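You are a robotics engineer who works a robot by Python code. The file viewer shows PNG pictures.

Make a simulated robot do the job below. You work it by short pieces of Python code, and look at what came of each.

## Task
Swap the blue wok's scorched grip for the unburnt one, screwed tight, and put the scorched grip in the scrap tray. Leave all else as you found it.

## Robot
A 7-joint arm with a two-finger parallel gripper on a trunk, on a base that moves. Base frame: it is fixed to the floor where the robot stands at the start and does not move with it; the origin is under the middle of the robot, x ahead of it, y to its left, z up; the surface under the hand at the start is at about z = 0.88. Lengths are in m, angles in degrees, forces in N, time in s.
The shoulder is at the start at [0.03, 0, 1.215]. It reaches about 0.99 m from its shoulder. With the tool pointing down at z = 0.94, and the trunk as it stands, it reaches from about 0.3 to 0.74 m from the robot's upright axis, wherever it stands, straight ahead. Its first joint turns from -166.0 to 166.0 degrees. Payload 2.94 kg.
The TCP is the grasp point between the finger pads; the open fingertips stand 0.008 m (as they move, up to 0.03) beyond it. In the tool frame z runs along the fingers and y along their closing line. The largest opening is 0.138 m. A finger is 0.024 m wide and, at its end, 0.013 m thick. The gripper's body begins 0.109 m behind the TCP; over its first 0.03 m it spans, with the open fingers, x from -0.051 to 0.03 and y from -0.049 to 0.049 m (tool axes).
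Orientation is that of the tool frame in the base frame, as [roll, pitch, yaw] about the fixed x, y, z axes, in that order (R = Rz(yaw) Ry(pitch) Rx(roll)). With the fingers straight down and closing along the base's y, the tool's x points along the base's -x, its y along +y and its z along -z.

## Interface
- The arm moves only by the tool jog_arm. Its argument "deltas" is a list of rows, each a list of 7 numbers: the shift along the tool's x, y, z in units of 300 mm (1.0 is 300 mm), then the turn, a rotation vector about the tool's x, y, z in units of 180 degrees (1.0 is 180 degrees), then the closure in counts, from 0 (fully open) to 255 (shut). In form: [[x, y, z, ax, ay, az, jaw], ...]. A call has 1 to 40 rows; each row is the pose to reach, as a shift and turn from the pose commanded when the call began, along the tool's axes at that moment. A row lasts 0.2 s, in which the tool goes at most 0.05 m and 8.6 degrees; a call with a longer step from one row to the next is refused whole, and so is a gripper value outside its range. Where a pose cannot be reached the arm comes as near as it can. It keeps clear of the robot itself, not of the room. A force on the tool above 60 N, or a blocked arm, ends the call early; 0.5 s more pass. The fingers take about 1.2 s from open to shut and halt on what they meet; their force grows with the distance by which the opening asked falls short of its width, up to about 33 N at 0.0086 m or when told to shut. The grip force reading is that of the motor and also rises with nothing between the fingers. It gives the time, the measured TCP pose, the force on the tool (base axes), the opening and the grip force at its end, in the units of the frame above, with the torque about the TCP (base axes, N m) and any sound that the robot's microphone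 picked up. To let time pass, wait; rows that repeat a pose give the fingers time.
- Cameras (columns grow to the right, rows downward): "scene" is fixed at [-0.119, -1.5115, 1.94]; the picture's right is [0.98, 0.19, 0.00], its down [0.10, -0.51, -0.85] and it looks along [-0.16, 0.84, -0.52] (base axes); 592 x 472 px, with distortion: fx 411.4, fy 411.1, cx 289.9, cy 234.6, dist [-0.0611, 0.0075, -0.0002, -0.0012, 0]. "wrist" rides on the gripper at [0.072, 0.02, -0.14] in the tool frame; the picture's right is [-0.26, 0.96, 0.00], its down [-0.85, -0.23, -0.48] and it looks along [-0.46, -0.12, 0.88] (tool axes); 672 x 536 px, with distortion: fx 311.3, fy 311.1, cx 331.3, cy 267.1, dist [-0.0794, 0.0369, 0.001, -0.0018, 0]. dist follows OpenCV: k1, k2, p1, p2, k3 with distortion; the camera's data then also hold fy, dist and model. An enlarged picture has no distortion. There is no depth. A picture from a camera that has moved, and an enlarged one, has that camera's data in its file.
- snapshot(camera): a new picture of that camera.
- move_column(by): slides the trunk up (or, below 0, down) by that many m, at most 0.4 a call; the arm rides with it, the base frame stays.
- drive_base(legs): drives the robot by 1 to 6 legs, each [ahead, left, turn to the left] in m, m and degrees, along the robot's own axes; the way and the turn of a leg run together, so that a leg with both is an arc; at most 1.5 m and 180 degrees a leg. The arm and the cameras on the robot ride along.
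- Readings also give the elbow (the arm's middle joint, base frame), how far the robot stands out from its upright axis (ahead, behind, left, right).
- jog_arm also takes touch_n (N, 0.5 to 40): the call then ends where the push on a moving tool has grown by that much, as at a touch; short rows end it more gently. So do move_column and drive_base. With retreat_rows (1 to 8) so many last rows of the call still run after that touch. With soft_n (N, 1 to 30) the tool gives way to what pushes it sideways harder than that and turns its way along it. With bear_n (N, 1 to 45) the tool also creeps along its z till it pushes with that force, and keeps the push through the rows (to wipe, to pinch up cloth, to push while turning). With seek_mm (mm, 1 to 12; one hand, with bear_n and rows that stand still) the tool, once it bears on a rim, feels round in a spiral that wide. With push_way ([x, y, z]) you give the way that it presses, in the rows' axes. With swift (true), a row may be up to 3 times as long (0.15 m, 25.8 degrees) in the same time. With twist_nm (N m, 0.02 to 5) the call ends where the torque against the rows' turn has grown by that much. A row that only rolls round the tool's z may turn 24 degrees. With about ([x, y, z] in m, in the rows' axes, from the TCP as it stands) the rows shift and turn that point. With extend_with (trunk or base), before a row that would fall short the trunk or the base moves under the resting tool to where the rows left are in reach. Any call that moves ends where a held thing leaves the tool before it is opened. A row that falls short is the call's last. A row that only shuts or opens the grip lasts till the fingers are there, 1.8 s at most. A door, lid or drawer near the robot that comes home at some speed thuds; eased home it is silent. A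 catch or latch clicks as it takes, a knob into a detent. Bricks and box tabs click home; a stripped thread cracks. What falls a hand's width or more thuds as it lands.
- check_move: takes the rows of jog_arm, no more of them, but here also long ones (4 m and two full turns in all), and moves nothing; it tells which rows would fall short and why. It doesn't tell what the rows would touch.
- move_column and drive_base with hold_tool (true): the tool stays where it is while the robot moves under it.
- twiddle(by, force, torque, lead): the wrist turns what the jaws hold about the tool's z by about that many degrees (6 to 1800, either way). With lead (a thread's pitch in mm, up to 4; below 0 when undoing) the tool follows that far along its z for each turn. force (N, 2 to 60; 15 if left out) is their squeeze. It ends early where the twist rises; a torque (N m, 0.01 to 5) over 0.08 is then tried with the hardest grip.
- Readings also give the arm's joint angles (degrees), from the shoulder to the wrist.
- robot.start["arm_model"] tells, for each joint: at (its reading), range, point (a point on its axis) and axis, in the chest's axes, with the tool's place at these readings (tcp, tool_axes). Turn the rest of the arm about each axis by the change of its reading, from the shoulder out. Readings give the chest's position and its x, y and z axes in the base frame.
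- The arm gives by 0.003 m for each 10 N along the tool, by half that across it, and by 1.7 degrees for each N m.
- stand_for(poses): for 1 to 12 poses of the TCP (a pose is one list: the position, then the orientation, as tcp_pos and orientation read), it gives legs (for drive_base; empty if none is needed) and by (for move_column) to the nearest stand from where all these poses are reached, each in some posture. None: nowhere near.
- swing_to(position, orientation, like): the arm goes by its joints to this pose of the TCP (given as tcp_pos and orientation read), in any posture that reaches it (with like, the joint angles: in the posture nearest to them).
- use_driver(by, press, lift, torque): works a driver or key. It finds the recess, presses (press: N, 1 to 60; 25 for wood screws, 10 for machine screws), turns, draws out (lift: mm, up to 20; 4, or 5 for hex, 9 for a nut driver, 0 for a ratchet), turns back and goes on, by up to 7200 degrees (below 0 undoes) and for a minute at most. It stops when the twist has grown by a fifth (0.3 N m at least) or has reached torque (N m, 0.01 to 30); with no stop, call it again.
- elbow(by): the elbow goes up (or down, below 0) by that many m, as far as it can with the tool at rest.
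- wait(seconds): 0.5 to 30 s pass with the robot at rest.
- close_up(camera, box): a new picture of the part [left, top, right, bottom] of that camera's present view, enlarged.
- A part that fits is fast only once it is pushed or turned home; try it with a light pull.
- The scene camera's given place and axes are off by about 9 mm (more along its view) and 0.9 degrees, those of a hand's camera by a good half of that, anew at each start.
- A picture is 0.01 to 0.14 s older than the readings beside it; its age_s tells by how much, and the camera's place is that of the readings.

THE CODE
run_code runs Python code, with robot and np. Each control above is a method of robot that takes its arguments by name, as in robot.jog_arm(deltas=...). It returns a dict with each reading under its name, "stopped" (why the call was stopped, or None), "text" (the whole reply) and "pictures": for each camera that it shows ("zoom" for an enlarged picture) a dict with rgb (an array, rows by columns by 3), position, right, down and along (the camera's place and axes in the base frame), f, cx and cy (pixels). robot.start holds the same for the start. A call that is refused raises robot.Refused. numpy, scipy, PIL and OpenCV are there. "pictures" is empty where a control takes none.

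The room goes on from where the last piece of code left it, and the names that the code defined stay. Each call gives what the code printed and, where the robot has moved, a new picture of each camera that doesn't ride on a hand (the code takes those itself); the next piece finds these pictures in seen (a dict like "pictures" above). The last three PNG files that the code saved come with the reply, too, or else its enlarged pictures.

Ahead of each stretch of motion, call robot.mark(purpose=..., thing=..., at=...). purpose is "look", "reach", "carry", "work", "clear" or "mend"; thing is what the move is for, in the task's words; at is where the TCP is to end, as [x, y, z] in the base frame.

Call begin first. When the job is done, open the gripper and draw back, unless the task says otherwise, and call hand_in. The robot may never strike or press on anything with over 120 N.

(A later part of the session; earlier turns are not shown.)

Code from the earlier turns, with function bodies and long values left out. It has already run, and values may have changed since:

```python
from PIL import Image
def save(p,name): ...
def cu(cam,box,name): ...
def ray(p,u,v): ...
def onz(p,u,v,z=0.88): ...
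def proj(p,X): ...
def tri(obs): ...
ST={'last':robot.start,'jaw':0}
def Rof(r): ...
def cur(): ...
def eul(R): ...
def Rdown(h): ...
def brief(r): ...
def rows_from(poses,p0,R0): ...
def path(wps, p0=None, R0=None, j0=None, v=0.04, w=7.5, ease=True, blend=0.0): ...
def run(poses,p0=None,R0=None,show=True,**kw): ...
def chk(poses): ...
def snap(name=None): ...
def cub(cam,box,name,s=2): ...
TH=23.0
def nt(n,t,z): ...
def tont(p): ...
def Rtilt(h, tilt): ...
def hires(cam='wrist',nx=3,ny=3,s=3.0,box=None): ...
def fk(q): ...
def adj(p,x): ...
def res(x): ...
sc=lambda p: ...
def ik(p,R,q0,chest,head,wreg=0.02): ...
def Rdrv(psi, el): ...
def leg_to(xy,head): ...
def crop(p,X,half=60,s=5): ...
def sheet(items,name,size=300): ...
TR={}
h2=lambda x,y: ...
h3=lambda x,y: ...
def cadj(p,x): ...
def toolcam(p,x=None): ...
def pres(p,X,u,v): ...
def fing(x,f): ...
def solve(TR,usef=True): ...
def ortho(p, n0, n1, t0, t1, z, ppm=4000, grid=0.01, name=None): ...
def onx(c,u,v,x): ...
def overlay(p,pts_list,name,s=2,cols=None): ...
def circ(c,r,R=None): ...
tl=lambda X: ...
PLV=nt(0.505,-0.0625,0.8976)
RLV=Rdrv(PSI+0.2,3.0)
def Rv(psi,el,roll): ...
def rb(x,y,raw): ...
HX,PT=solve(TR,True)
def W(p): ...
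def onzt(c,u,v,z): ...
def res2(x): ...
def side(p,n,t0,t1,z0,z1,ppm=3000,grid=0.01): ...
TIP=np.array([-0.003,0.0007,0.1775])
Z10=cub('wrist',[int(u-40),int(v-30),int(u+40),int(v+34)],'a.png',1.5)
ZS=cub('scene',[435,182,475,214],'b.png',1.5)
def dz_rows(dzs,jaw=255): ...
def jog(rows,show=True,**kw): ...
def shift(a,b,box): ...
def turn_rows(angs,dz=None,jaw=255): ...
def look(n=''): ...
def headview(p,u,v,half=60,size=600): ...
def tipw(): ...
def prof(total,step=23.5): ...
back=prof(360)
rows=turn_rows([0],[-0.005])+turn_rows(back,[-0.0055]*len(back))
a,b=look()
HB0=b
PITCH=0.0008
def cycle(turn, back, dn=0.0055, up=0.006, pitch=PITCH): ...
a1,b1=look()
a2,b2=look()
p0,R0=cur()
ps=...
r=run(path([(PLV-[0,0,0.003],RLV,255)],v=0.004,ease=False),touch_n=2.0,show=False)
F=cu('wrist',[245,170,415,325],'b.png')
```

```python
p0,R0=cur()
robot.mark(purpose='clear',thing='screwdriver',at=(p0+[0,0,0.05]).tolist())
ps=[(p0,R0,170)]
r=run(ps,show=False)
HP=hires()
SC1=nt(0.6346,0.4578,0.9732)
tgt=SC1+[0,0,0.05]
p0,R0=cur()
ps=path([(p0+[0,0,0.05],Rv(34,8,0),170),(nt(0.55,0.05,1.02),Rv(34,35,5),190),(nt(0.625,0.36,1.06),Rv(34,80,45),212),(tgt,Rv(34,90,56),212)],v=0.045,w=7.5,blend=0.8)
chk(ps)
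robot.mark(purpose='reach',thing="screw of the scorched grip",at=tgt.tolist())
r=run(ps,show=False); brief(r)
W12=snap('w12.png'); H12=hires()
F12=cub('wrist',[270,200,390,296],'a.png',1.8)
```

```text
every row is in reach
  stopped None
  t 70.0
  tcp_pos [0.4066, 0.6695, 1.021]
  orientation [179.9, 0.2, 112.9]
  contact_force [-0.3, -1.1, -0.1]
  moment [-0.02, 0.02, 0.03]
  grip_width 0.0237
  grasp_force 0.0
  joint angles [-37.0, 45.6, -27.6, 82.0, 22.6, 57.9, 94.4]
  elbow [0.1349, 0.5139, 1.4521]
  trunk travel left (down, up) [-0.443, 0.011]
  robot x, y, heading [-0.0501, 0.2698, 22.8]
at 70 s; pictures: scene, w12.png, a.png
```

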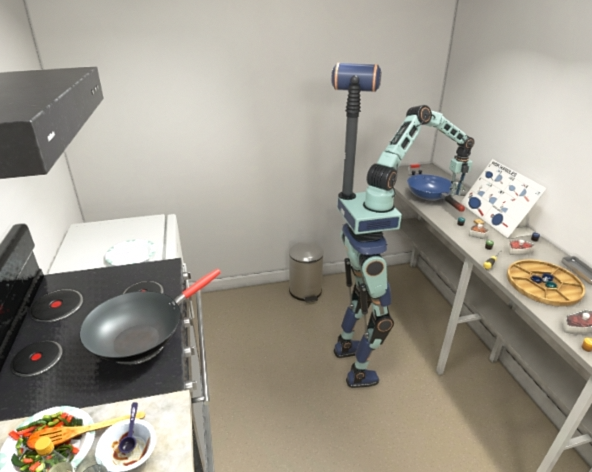

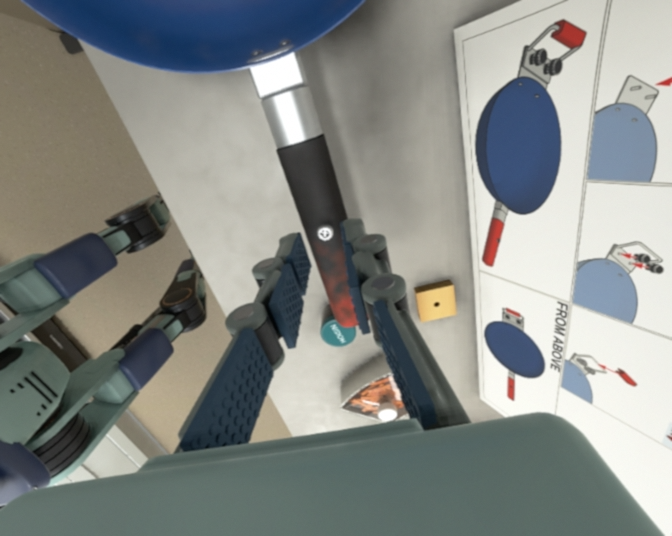

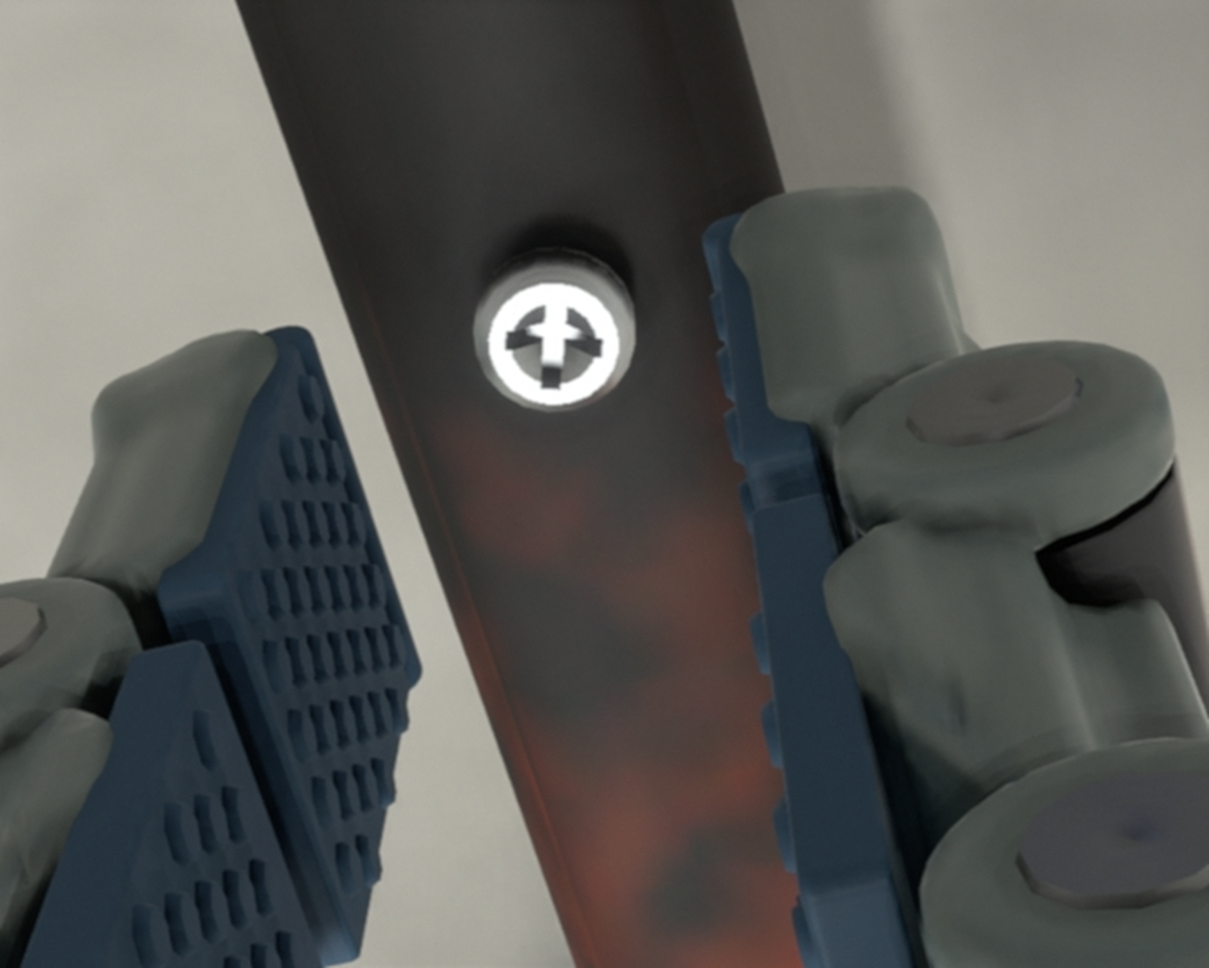

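```python
c=toolcam(F12)
print('pads',[onx(c,u/1.8,v/1.8,x) for u,v,x in [(308,328,.012),(422,680,-.012),(703,230,.012),(215,600,.012),(750,462,.012)]])
X,e=tri([(W(F12),553/1.8,345/1.8),(W(a2),340,232)]); print('screw',tont(X),e, tont(onz(W(F12),553/1.8,345/1.8,0.9732)))
p0,R0=cur(); print('in tool',R0.inv().apply(onz(W(F12),553/1.8,345/1.8,0.9732)-p0))
o1,o2=onz(W(F12),474/1.8,335/1.8,0.971),onz(W(F12),636/1.8,330/1.8,0.971); print('head dia',np.linalg.norm(o1-o2))
u,v=proj(W(W12),PT['blk']); B12=cub('wrist',[int(u-40),int(v-32),int(u+40),int(v+32)],'b.png',1.2); print(proj(W(B12),PT['blk'])*1.2)
ZS12=cub('scene',[435,178,475,210],'c.png',1.5)
```

```text
pads [array([ 0.012 , -0.012 ,  0.0261]), array([-0.012 , -0.0121,  0.0256]), array([0.012 , 0.0119, 0.0263]), array([ 0.012 , -0.0134, -0.0083]), array([ 0.012 ,  0.0137, -0.0069])]
screw [0.6343 0.4578 0.9748] [np.float64(0.0004752760151498364), np.float64(0.0004752760151497018)] [0.6337 0.4571 0.9732]
in tool [-0.0001 -0.0023  0.0478]
head dia 0.010930050403366065
[400.1274 323.9937]
at 70 s; pictures: b.png, c.png
```

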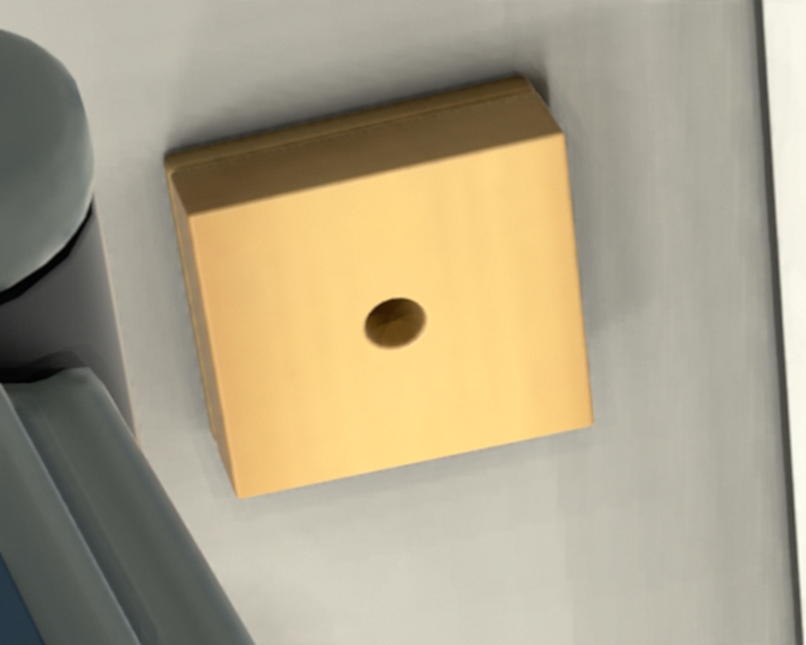

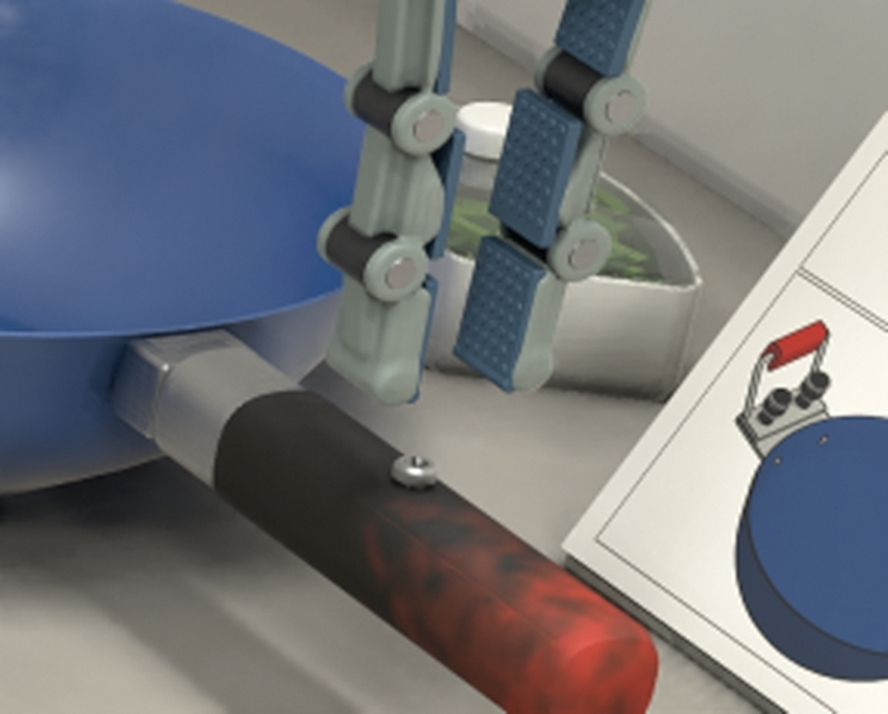

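```python
s=sc(ZS12)
for zt in (0.026,0.028,0.030):
    print(zt,[np.round(proj(s,p0+R0.apply([x,0.012,zt]))*1.5,1) for x in (0.012,-0.012)],np.round(proj(s,p0+R0.apply([-0.012,-0.012,zt]))*1.5,1))
for z in (0.9732,0.9748): print(proj(s,nt(0.634,0.4574,z))*1.5)
print(proj(s,nt(0.634,0.4574,0.9732))-proj(s,nt(0.634,0.4574,0.9742)))
TR['blk'].append((B12,395/1.2,323/1.2))
print(tont(tri([(W(p),u,v) for p,u,v in TR['blk']])[0]))
print([tont(onz(W(B12),u/1.2,v/1.2,0.895)) for u,v in [(190,214),(565,132),(593,424),(238,498),(364,327),(426,318)]])
```

```text
0.026 [array([449.7, 362.1]), array([502.8, 399.7])] [418.  409.2]
0.028 [array([448.2, 369.2]), array([501.3, 406.9])] [416.5 416.4]
0.03 [array([446.7, 376.3]), array([499.8, 414.1])] [415.  423.6]
[410.5436 463.6767]
[411.7476 458.0115]
[-0.5016  2.3602]
[0.7183 0.3167 0.8943]
[array([0.698 , 0.3374, 0.895 ]), array([0.7375, 0.3378, 0.895 ]), array([0.7378, 0.2981, 0.895 ]), array([0.6983, 0.2977, 0.895 ]), array([0.7145, 0.3179, 0.895 ]), array([0.7211, 0.3174, 0.895 ])]
at 70 s; pictures: none, as the robot has not moved
```

```python
SC1=nt(0.6340,0.4574,0.9732)
Rt=Rdown(TH-90)
tg=np.r_[SC1[:2],1.002]
robot.mark(purpose='reach',thing="screw of the scorched grip",at=[SC1[0],SC1[1],0.994])
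ps=path([(np.r_[SC1[:2],1.010],Rt,222),(tg,Rt,222)],v=0.008,ease=False)+[(np.r_[SC1[:2],z],Rt,222) for z in np.arange(1.000,0.9875,-0.002)]
r=run(ps,touch_n=2.0,show=False); brief(r); print(tont(cur()[0]))
F13=cub('wrist',[270,200,390,296],'a.png',1.8)
ZS13=cub('scene',[435,178,475,210],'c.png',1.5)
```

```text
stopped stopped in row 10: the force on the tool changed by as much as was asked; the commanded pose now lies on the row's line, as far along as the tool got
  t 72.8
  tcp_pos [0.4046, 0.6697, 0.9914]
  orientation [179.9, 0.1, 112.9]
  contact_force [-0.6, -0.3, -0.1]
  moment [0.0, -0.02, 0.0]
  grip_width 0.0177
  grasp_force 0.2
  joint angles [-36.5, 47.9, -26.5, 83.3, 23.7, 54.4, 93.7]
  elbow [0.1376, 0.5227, 1.442]
  trunk travel left (down, up) [-0.443, 0.011]
  robot x, y, heading [-0.0501, 0.2698, 22.8]
[0.6341 0.4584 0.9914]
at 73 s; pictures: scene, a.png, c.png
```

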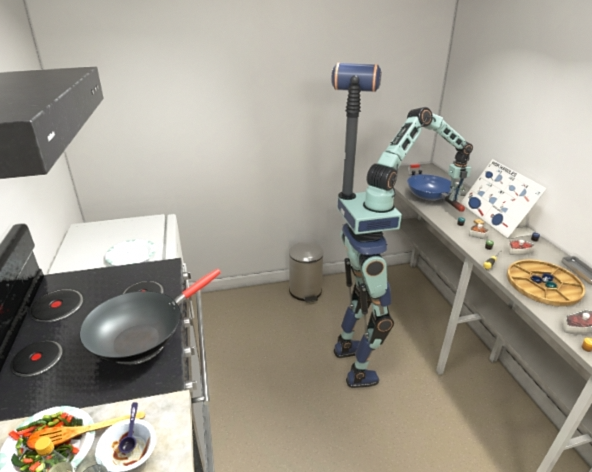

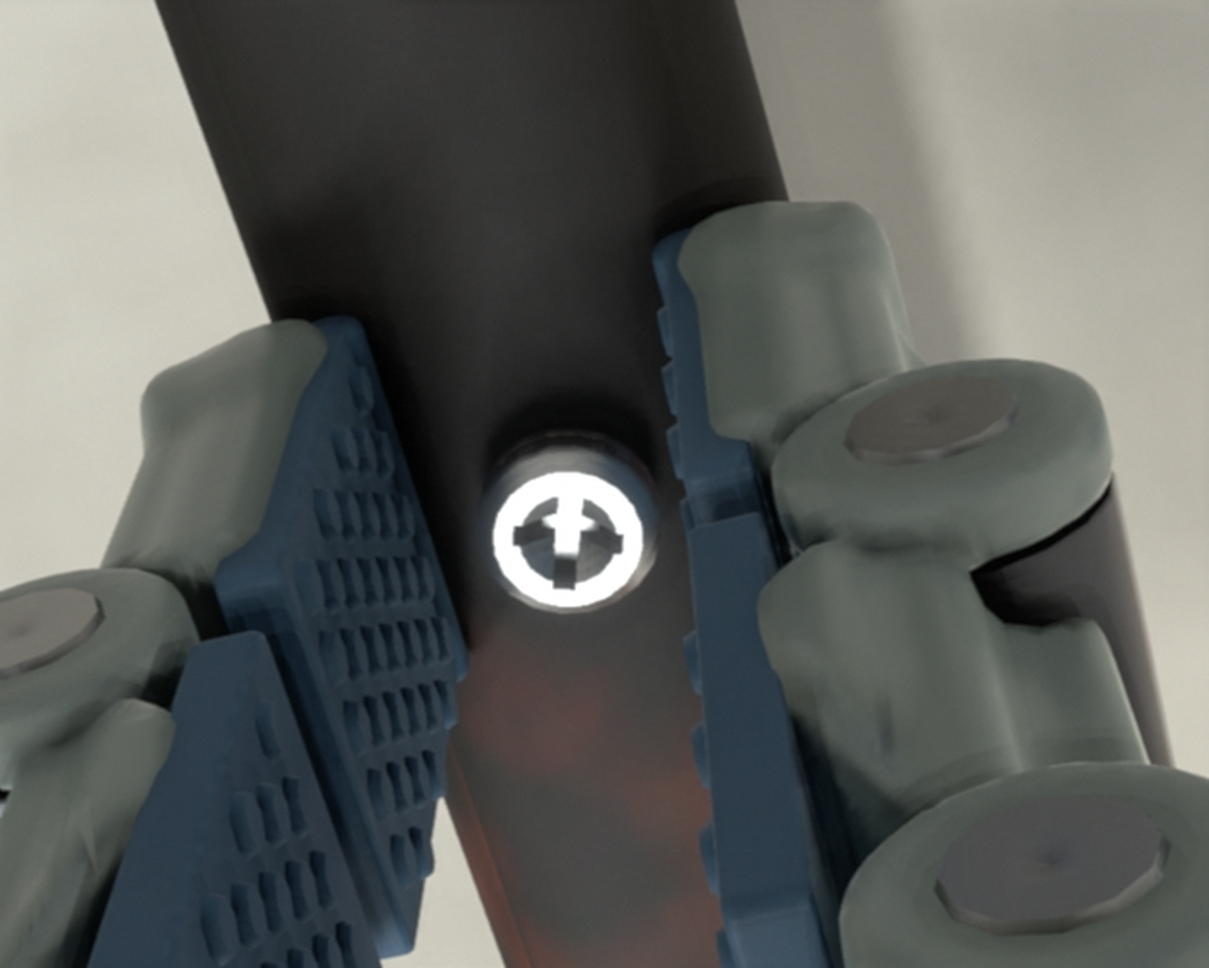

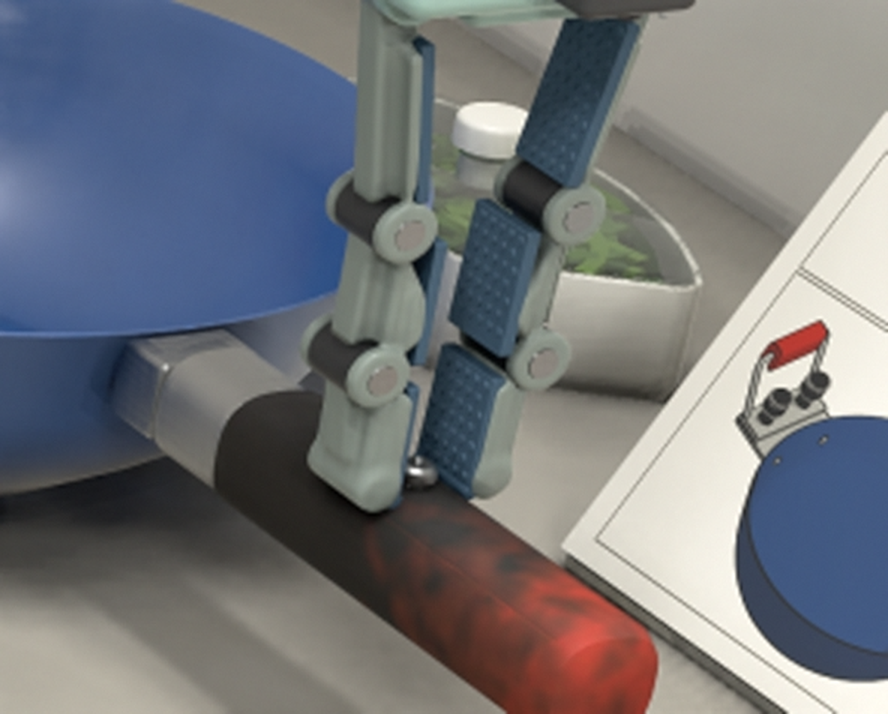

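```python
c=toolcam(F13); p0,R0=cur()
hz=p0[2]-0.9732
e=onzt(c,567/1.8,541/1.8,hz); print('head in tool',e, 'world',tont(p0+R0.apply(e)))
print(tont(tri([(W(F13),567/1.8,541/1.8),(W(F12),553/1.8,345/1.8),(W(a2),340,232)])[0]))
```

```text
head in tool [-0.0016  0.0003  0.0182] world [0.6344 0.4568 0.9732]
[0.6343 0.4575 0.9731]
at 73 s; pictures: none, as the robot has not moved
```

```python
robot.mark(purpose='work',thing="screw of the scorched grip",at=(p0+[0,0,0.008]).tolist())
r=jog([[-0.0012/0.3,0.0002/0.3,-0.002/0.3,0,0,0,222]],show=False); print(tont(cur()[0]))
r=robot.twiddle(by=-1800,force=15,lead=-1.0); ST['last']=r; print(r['text']); print(tont(cur()[0]))
F14=cub('wrist',[270,200,390,296],'a.png',1.5)
ZS14=cub('scene',[435,178,475,210],'c.png',1.5)
```

```text
[0.6334 0.4577 0.9933]
t: 117.9
tcp_pos: [0.4057, 0.6695, 0.9995]
orientation: [179.3, -0.1, 43.8]
contact_force: [0.2, -0.1, -0.9]
moment: [0.01, -0.03, -0.05]
grip_width: 0.0107
grasp_force: 32.9
joint angles: [6.3, 51.6, 41.4, 83.1, -37.7, 59.6, -157.3]
elbow: [0.2558, 0.389, 1.425]
trunk travel left (down, up): [-0.443, 0.011]
robot x, y, heading: [-0.0501, 0.2698, 22.8]
stands out: [0.669, 0.283, 0.289, 0.283]
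chest position: [-0.0496, 0.2706, 1.2236]
chest axes: [[0.9213, 0.3888, 0.0], [-0.3888, 0.9213, 0.0], [0.0, 0.0, 1.0]]
fingers rolled: -830.0
strokes: 5
stopped: it has come off its thread and is still held
[0.635  0.4578 0.9995]
at 118 s; pictures: scene, a.png, c.png
```

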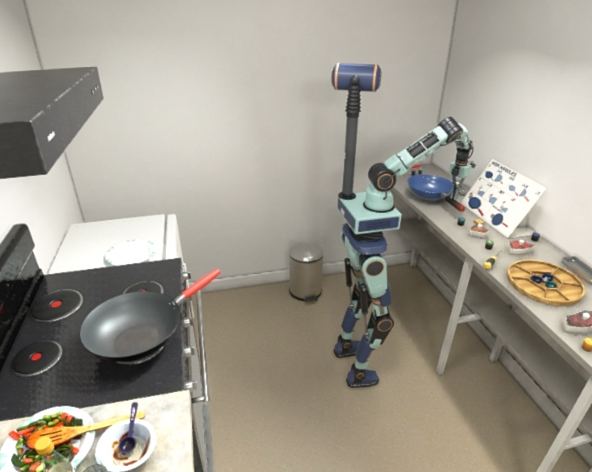

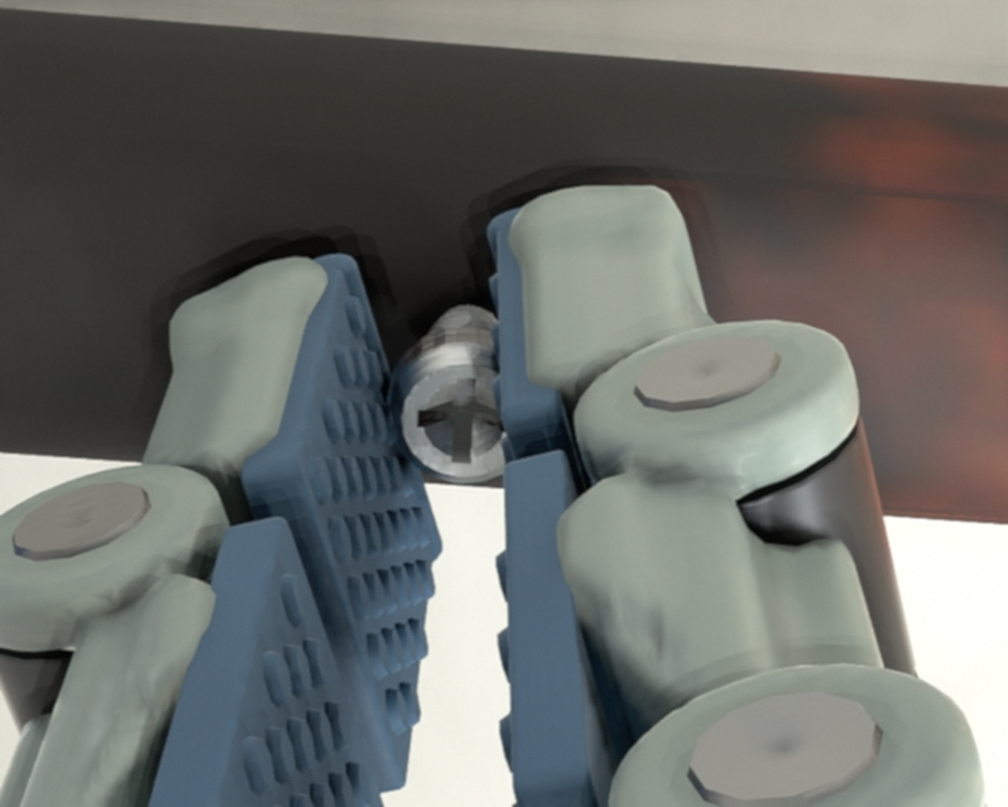

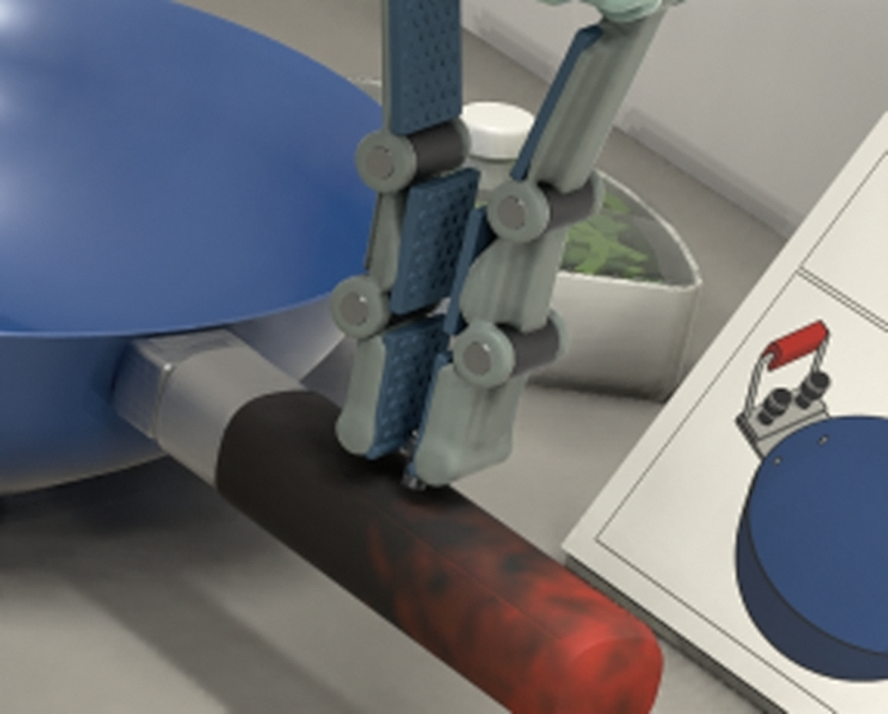

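```python
p0,R0=cur(); SCREW_OUT=cur()
c=toolcam(F14); print('head',onzt(c,462/1.5,420/1.5,0.0185))
BLK=nt(0.7183,0.3167,0.8945)
up=[(p0+[0,0,dz],R0,255) for dz in (0.004,0.011,0.02)]
tgt=BLK+[0,0,0.056]
Rb=Rdown(TH+110)
ps=up+path([(nt(0.66,0.43,1.035),Rdown(200),255),(tgt+[0,0,0.06],Rdown(150),255),(tgt,Rb,255)],p0=up[-1][0],R0=R0,v=0.03,w=8,blend=0.8)
chk(ps)
robot.mark(purpose='carry',thing="screw of the scorched grip",at=tgt.tolist())
r=run(ps,show=False); brief(r); print(tont(cur()[0]))
W15=snap('w15.png')
F15=cub('wrist',[280,200,380,280],'a.png',1.6)
ZS15=cub('scene',[458,198,498,230],'c.png',1.5)
```

```text
head [0.0008 0.0001 0.0185]
every row is in reach
  stopped None
  t 121.7
  tcp_pos [0.5378, 0.5722, 0.9521]
  orientation [-179.9, 0.2, -46.8]
  contact_force [-0.5, -0.7, -0.5]
  moment [0.03, 0.0, 0.0]
  grip_width 0.0002
  grasp_force 26.6
  joint angles [7.3, 58.7, 21.5, 67.4, -21.4, 57.7, -94.2]
  elbow [0.2854, 0.3842, 1.384]
  trunk travel left (down, up) [-0.443, 0.011]
  robot x, y, heading [-0.0501, 0.2698, 22.8]
[0.7186 0.3166 0.9521]
at 122 s; pictures: scene, w15.png, a.png, c.png
```

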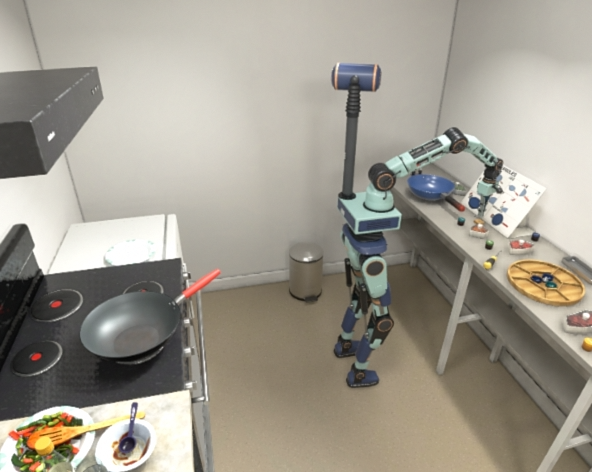

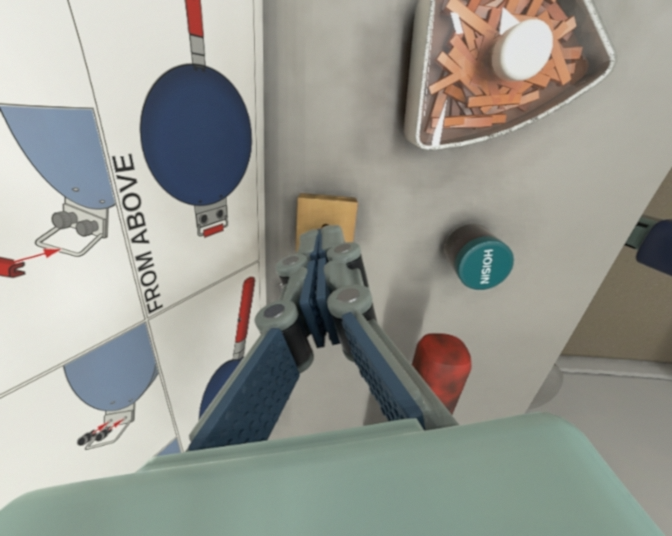

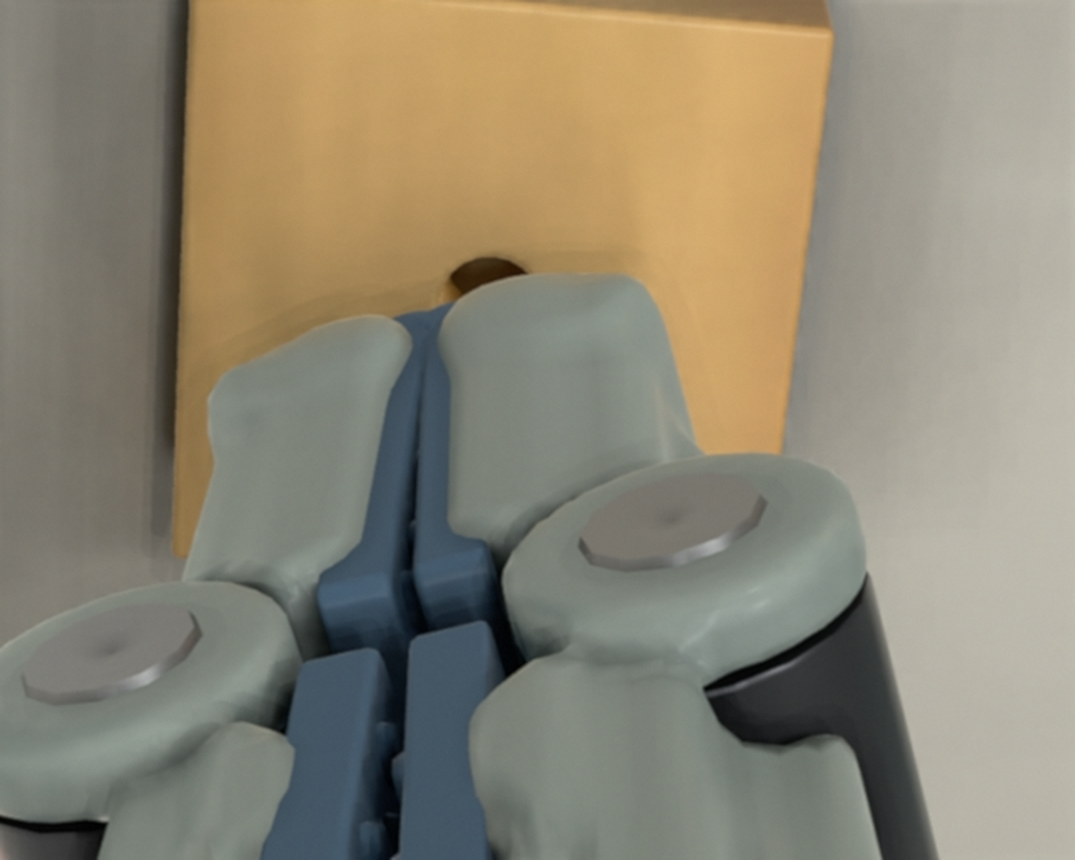

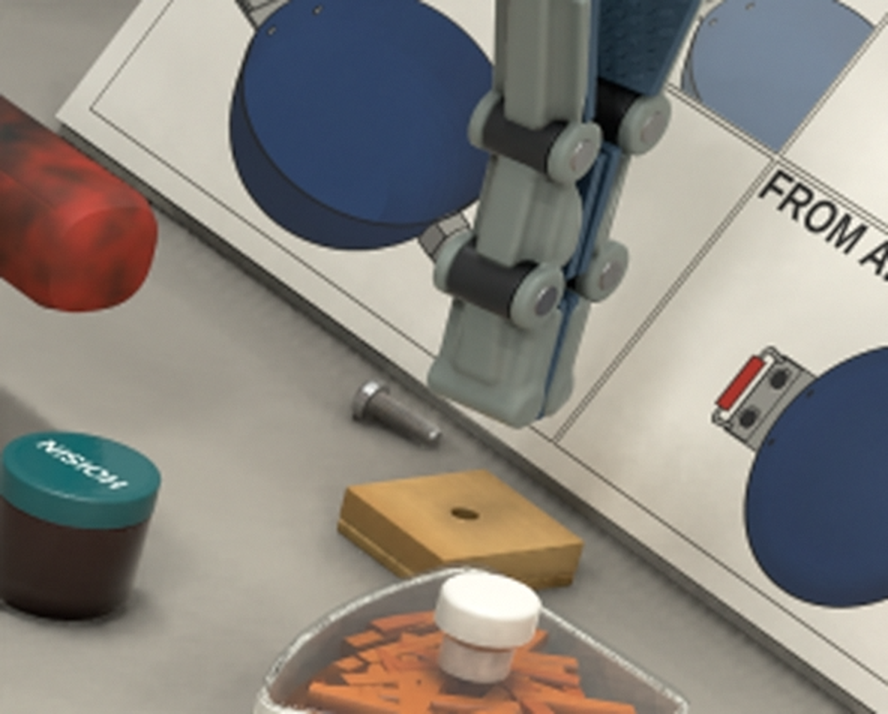

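```python
print(ST['last']['text'])
s=sc(ZS15)
print('head',tont(onz(s,371/1.5,399/1.5,0.8855)),'tip',tont(onz(s,438/1.5,437/1.5,0.882)),'blk',tont(onz(s,464/1.5,514/1.5,0.8945)))
a=cub('scene',[462,206,486,226],'a.png',1.5)
b=cub('wrist',[230,300,430,440],'b.png',1.5)
```

```text
t: 121.7
tcp_pos: [0.5378, 0.5722, 0.9521]
orientation: [-179.9, 0.2, -46.8]
contact_force: [-0.5, -0.7, -0.5]
moment: [0.03, 0.0, 0.0]
grip_width: 0.0002
grasp_force: 26.6
joint angles: [7.3, 58.7, 21.5, 67.4, -21.4, 57.7, -94.2]
elbow: [0.2854, 0.3842, 1.384]
joints allow a turn about the tool's z of: [300.0, -90.0]
trunk travel left (down, up): [-0.443, 0.011]
robot x, y, heading: [-0.0501, 0.2698, 22.8]
stands out: [0.712, 0.283, 0.289, 0.283]
chest position: [-0.0497, 0.2706, 1.2236]
chest axes: [[0.9213, 0.3888, 0.0002], [-0.3888, 0.9213, 0.0], [-0.0001, -0.0001, 1.0]]
head [0.747  0.3926 0.8855] tip [0.7557 0.3755 0.882 ] blk [0.7195 0.3169 0.8945]
at 122 s; pictures: a.png, b.png
```

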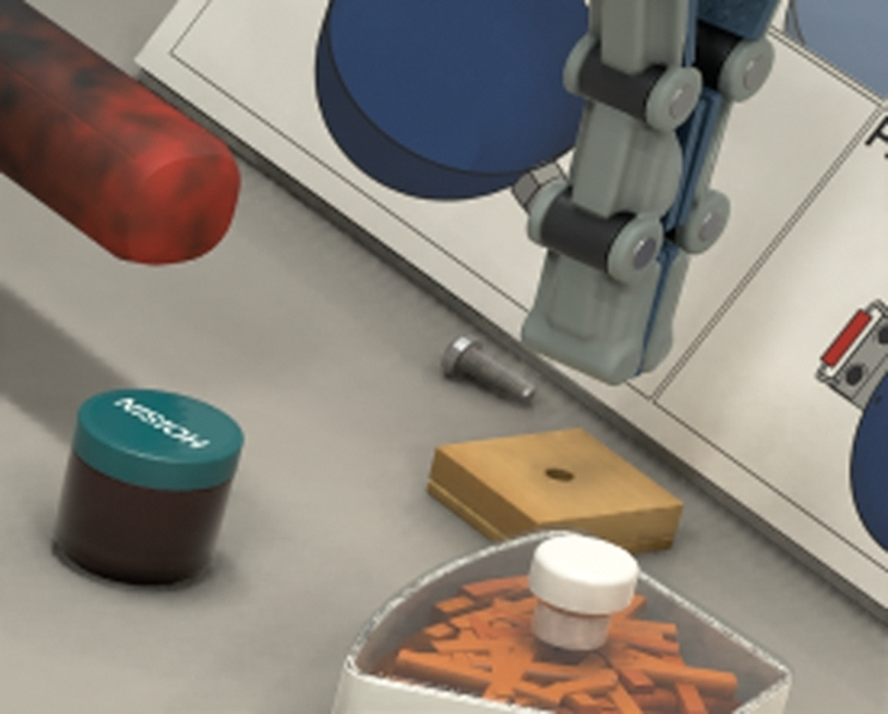

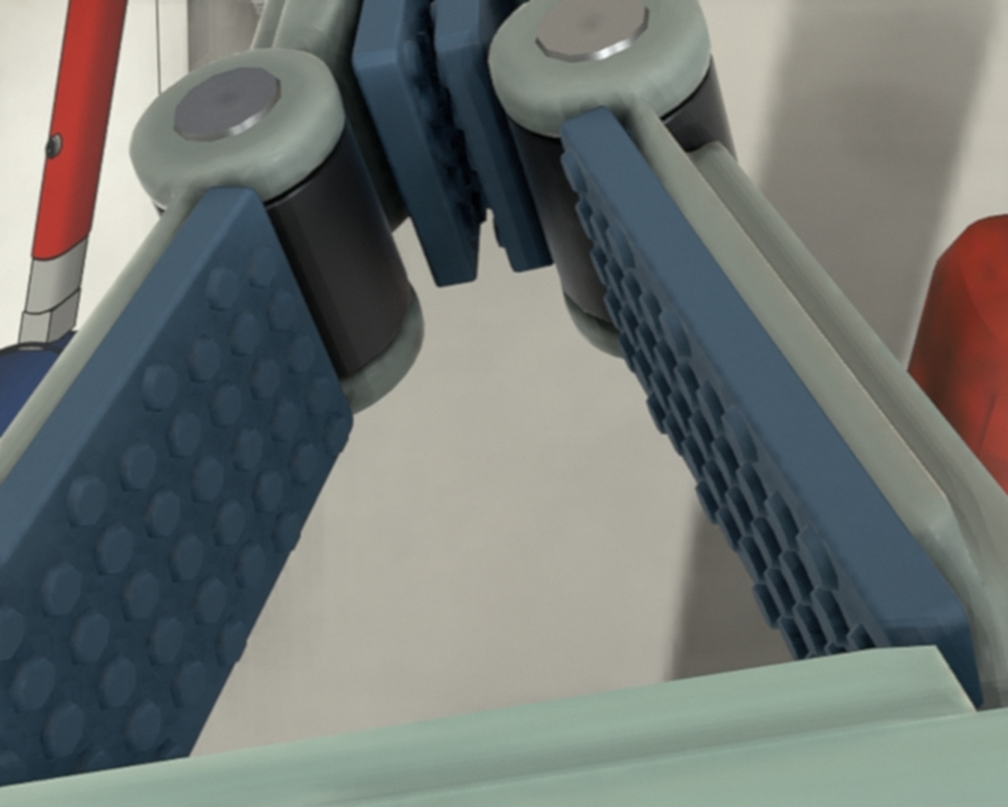

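```python
p0,R0=cur()
tgt=nt(0.6345,0.44,1.01)
ps=path([(p0+[0,0,0.05],Rdown(115),230),(nt(0.665,0.39,1.03),Rdown(20),180),(tgt,Rdown(TH-90),150)],v=0.03,w=8.2,blend=0.8)
chk(ps)
robot.mark(purpose='reach',thing="scorched grip",at=tgt.tolist())
r=run(ps,show=False); brief(r); print(tont(cur()[0]))
W16=snap('w16.png'); H16=hires()
u,v=proj(W(W16),nt(0.75,0.385,0.885)); S16=cub('wrist',[int(u-45),int(v-36),int(u+45),int(v+36)],'a.png',1.3)
ortho(W(H16),0.58,0.70,0.34,0.60,0.951,ppm=3500,name='b.png');
```

```text
would fall short: row 23, 24, 25, 26 (row 23: joint 7 at its end (1 is at the shoulder); short by 0.001 m and 55.0 degrees; another posture of the arm reaches the last pose; with extend_with the robot looks for a place from which the rows are in reach)
  stopped None
  t 127.5
  tcp_pos [0.4132, 0.6518, 1.0082]
  orientation [-179.9, 0.0, 113.0]
  contact_force [-0.2, 0.1, 0.6]
  moment [0.01, -0.02, -0.03]
  grip_width 0.0558
  grasp_force 0.1
  joint angles [-31.2, 44.5, -20.9, 84.2, 17.9, 54.6, 95.4]
  elbow [0.1536, 0.5009, 1.4579]
  trunk travel left (down, up) [-0.443, 0.011]
  robot x, y, heading [-0.0501, 0.2698, 22.8]
[0.635  0.4385 1.0082]
at 128 s; pictures: scene, w16.png, a.png, b.png
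```

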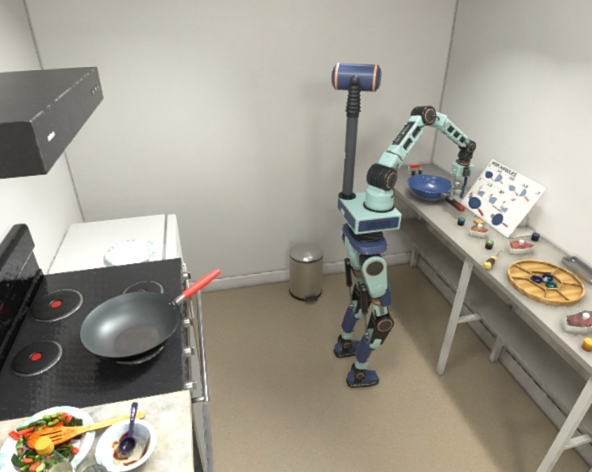

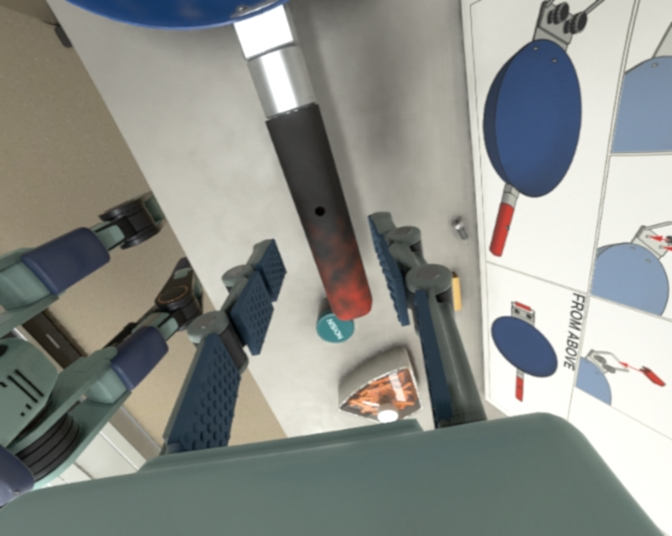

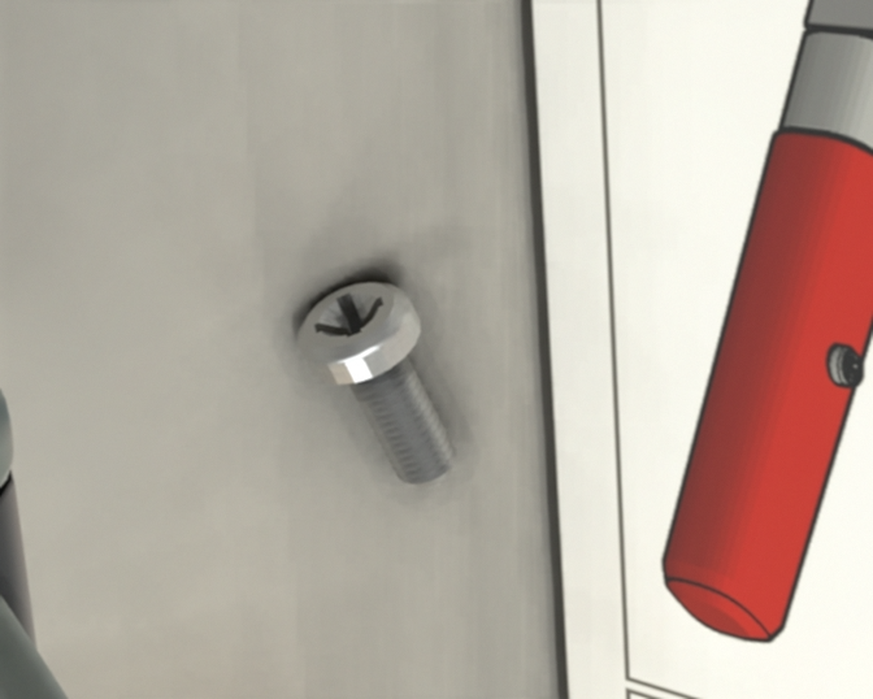

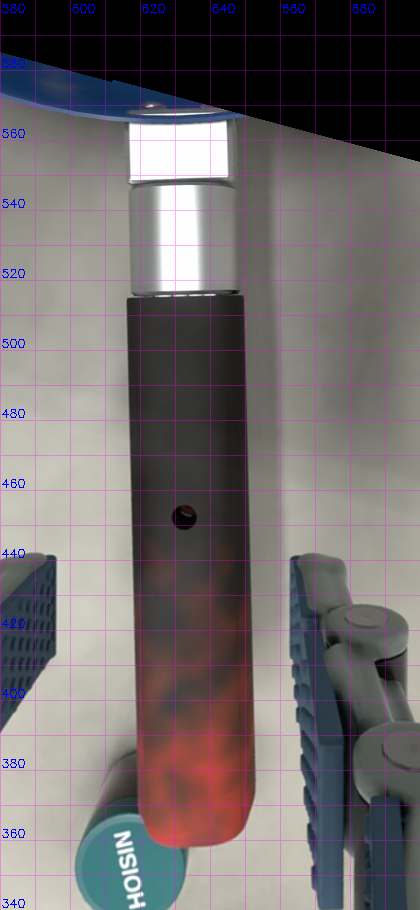

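```python
def rows_from(poses,p0,R0):
    out=[];prev=np.zeros(3)
    for p,R,j in poses:
        rv=(R0.inv()*R).as_rotvec(); a=np.linalg.norm(rv)
        if a>1e-6:
            alt=rv*(1-2*np.pi/a)
            if np.linalg.norm(alt-prev)<np.linalg.norm(rv-prev): rv=alt
        prev=rv
        out.append([*(R0.inv().apply(np.array(p)-p0)/0.3),*(rv/np.pi),float(np.clip(round(j),0,255))])
    return [[float(x) for x in r] for r in out]
def ok(poses):
    p0,R0=cur(); t=robot.check_move(deltas=rows_from(poses,p0,R0))['text']
    assert t.startswith('every row'),t
print('screw head',tont(onz(W(S16),353/1.3,325/1.3,0.886)),'tip',tont(onz(W(S16),426/1.3,468/1.3,0.8825)),'board',tont(onz(W(S16),523/1.3,100/1.3,0.88)),tont(onz(W(S16),556/1.3,650/1.3,0.88)))
RG=Rdown(TH-90+1.3); PG=nt(0.6346,0.44,0.966)
AX=nt(-np.sin(np.radians(1.3)),np.cos(np.radians(1.3)),0)
ps=path([(PG,RG,165)],v=0.02)+[(PG,RG,255)]
robot.mark(purpose='reach',thing="scorched grip",at=PG.tolist())
r=run(ps,show=False); brief(r); GR0=cur(); print(tont(GR0[0]))
ZA=cu('scene',[405,165,485,229],'a.png')
HG0=hires()
robot.mark(purpose='work',thing="scorched grip",at=(PG-0.1*AX).tolist())
r=jog([[-d/0.3,0,0,0,0,0,255] for d in (0.003,0.008,0.014,0.02)],touch_n=6)
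ZB=cu('scene',[405,165,485,229],'b.png'); W17=snap('w17.png')
print(shift(ZA,ZB,[20,60,250,260]))
```

```text
screw head [0.7426 0.3905 0.886 ] tip [0.7498 0.3714 0.8825] board [0.7618 0.4067 0.88  ] [0.7627 0.3453 0.88  ]
  stopped None
  t 129.3
  tcp_pos [0.4117, 0.6546, 0.9675]
  orientation [179.7, 0.1, 114.0]
  contact_force [0.2, 0.1, 1.9]
  moment [-0.01, 0.04, 0.02]
  grip_width 0.0326
  grasp_force 33.2
  joint angles [-30.7, 48.2, -19.6, 85.0, 18.8, 49.8, 93.8]
  elbow [0.16, 0.5122, 1.4385]
  trunk travel left (down, up) [-0.443, 0.011]
  robot x, y, heading [-0.0501, 0.2698, 22.8]
[0.6347 0.4417 0.9675]
t: 130.5
tcp_pos: [0.4213, 0.6358, 0.9674]
orientation: [179.7, 0.0, 114.2]
contact_force: [-0.1, -0.8, 0.3]
moment: [0.01, 0.02, 0.01]
grip_width: 0.0326
grasp_force: 32.7

[0.4413 0.0515]
at 131 s; pictures: scene, a.png, b.png, w17.png
```

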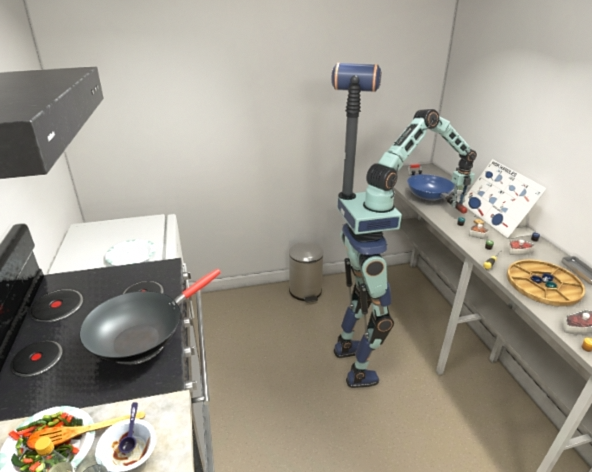

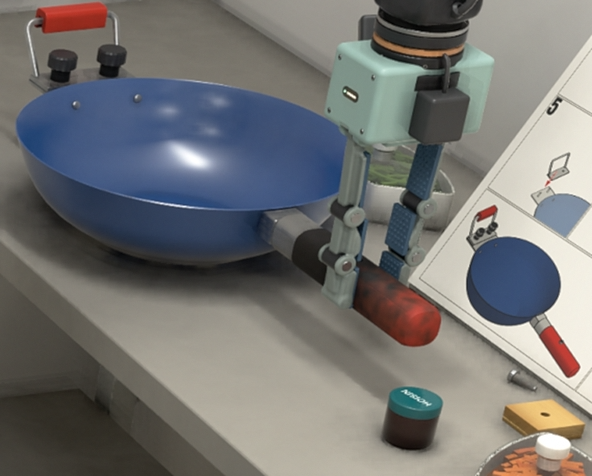

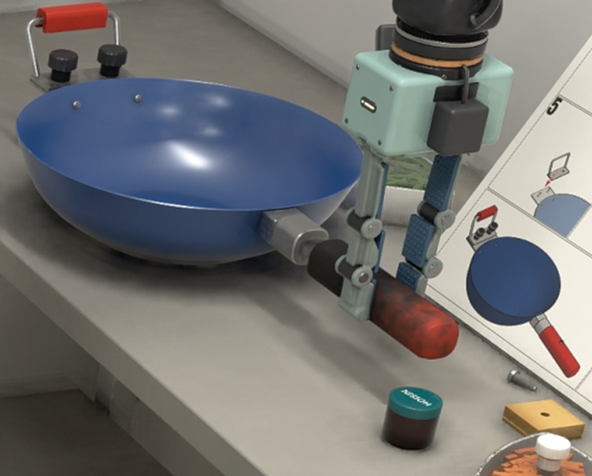

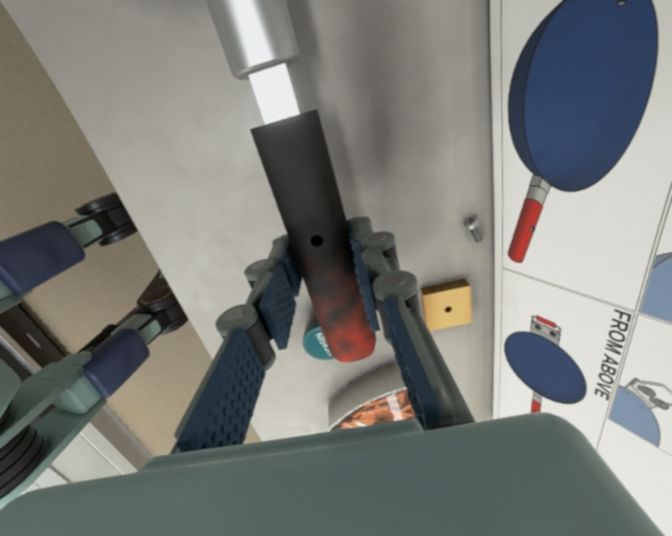

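```python
r=jog([[-d/0.3,0,0,0,0,0,255] for d in (0.006,0.016,0.028,0.04,0.052,0.064,0.072,0.076)])
print(tont(cur()[0]))
W18=snap('w18.png'); H18=hires()
ZC=cub('scene',[435,180,475,212],'b.png',1.5)
T18=cub('wrist',[220,0,350,150],'a.png',1.6)
```

```text
t: 132.4
tcp_pos: [0.4511, 0.5666, 0.9651]
orientation: [179.8, 0.1, 114.2]
contact_force: [0.2, 0.2, 0.5]
moment: [0.04, 0.0, 0.03]
grip_width: 0.0326
grasp_force: 32.7

[0.6366 0.3453 0.9651]
at 132 s; pictures: scene, w18.png, b.png, a.png
```

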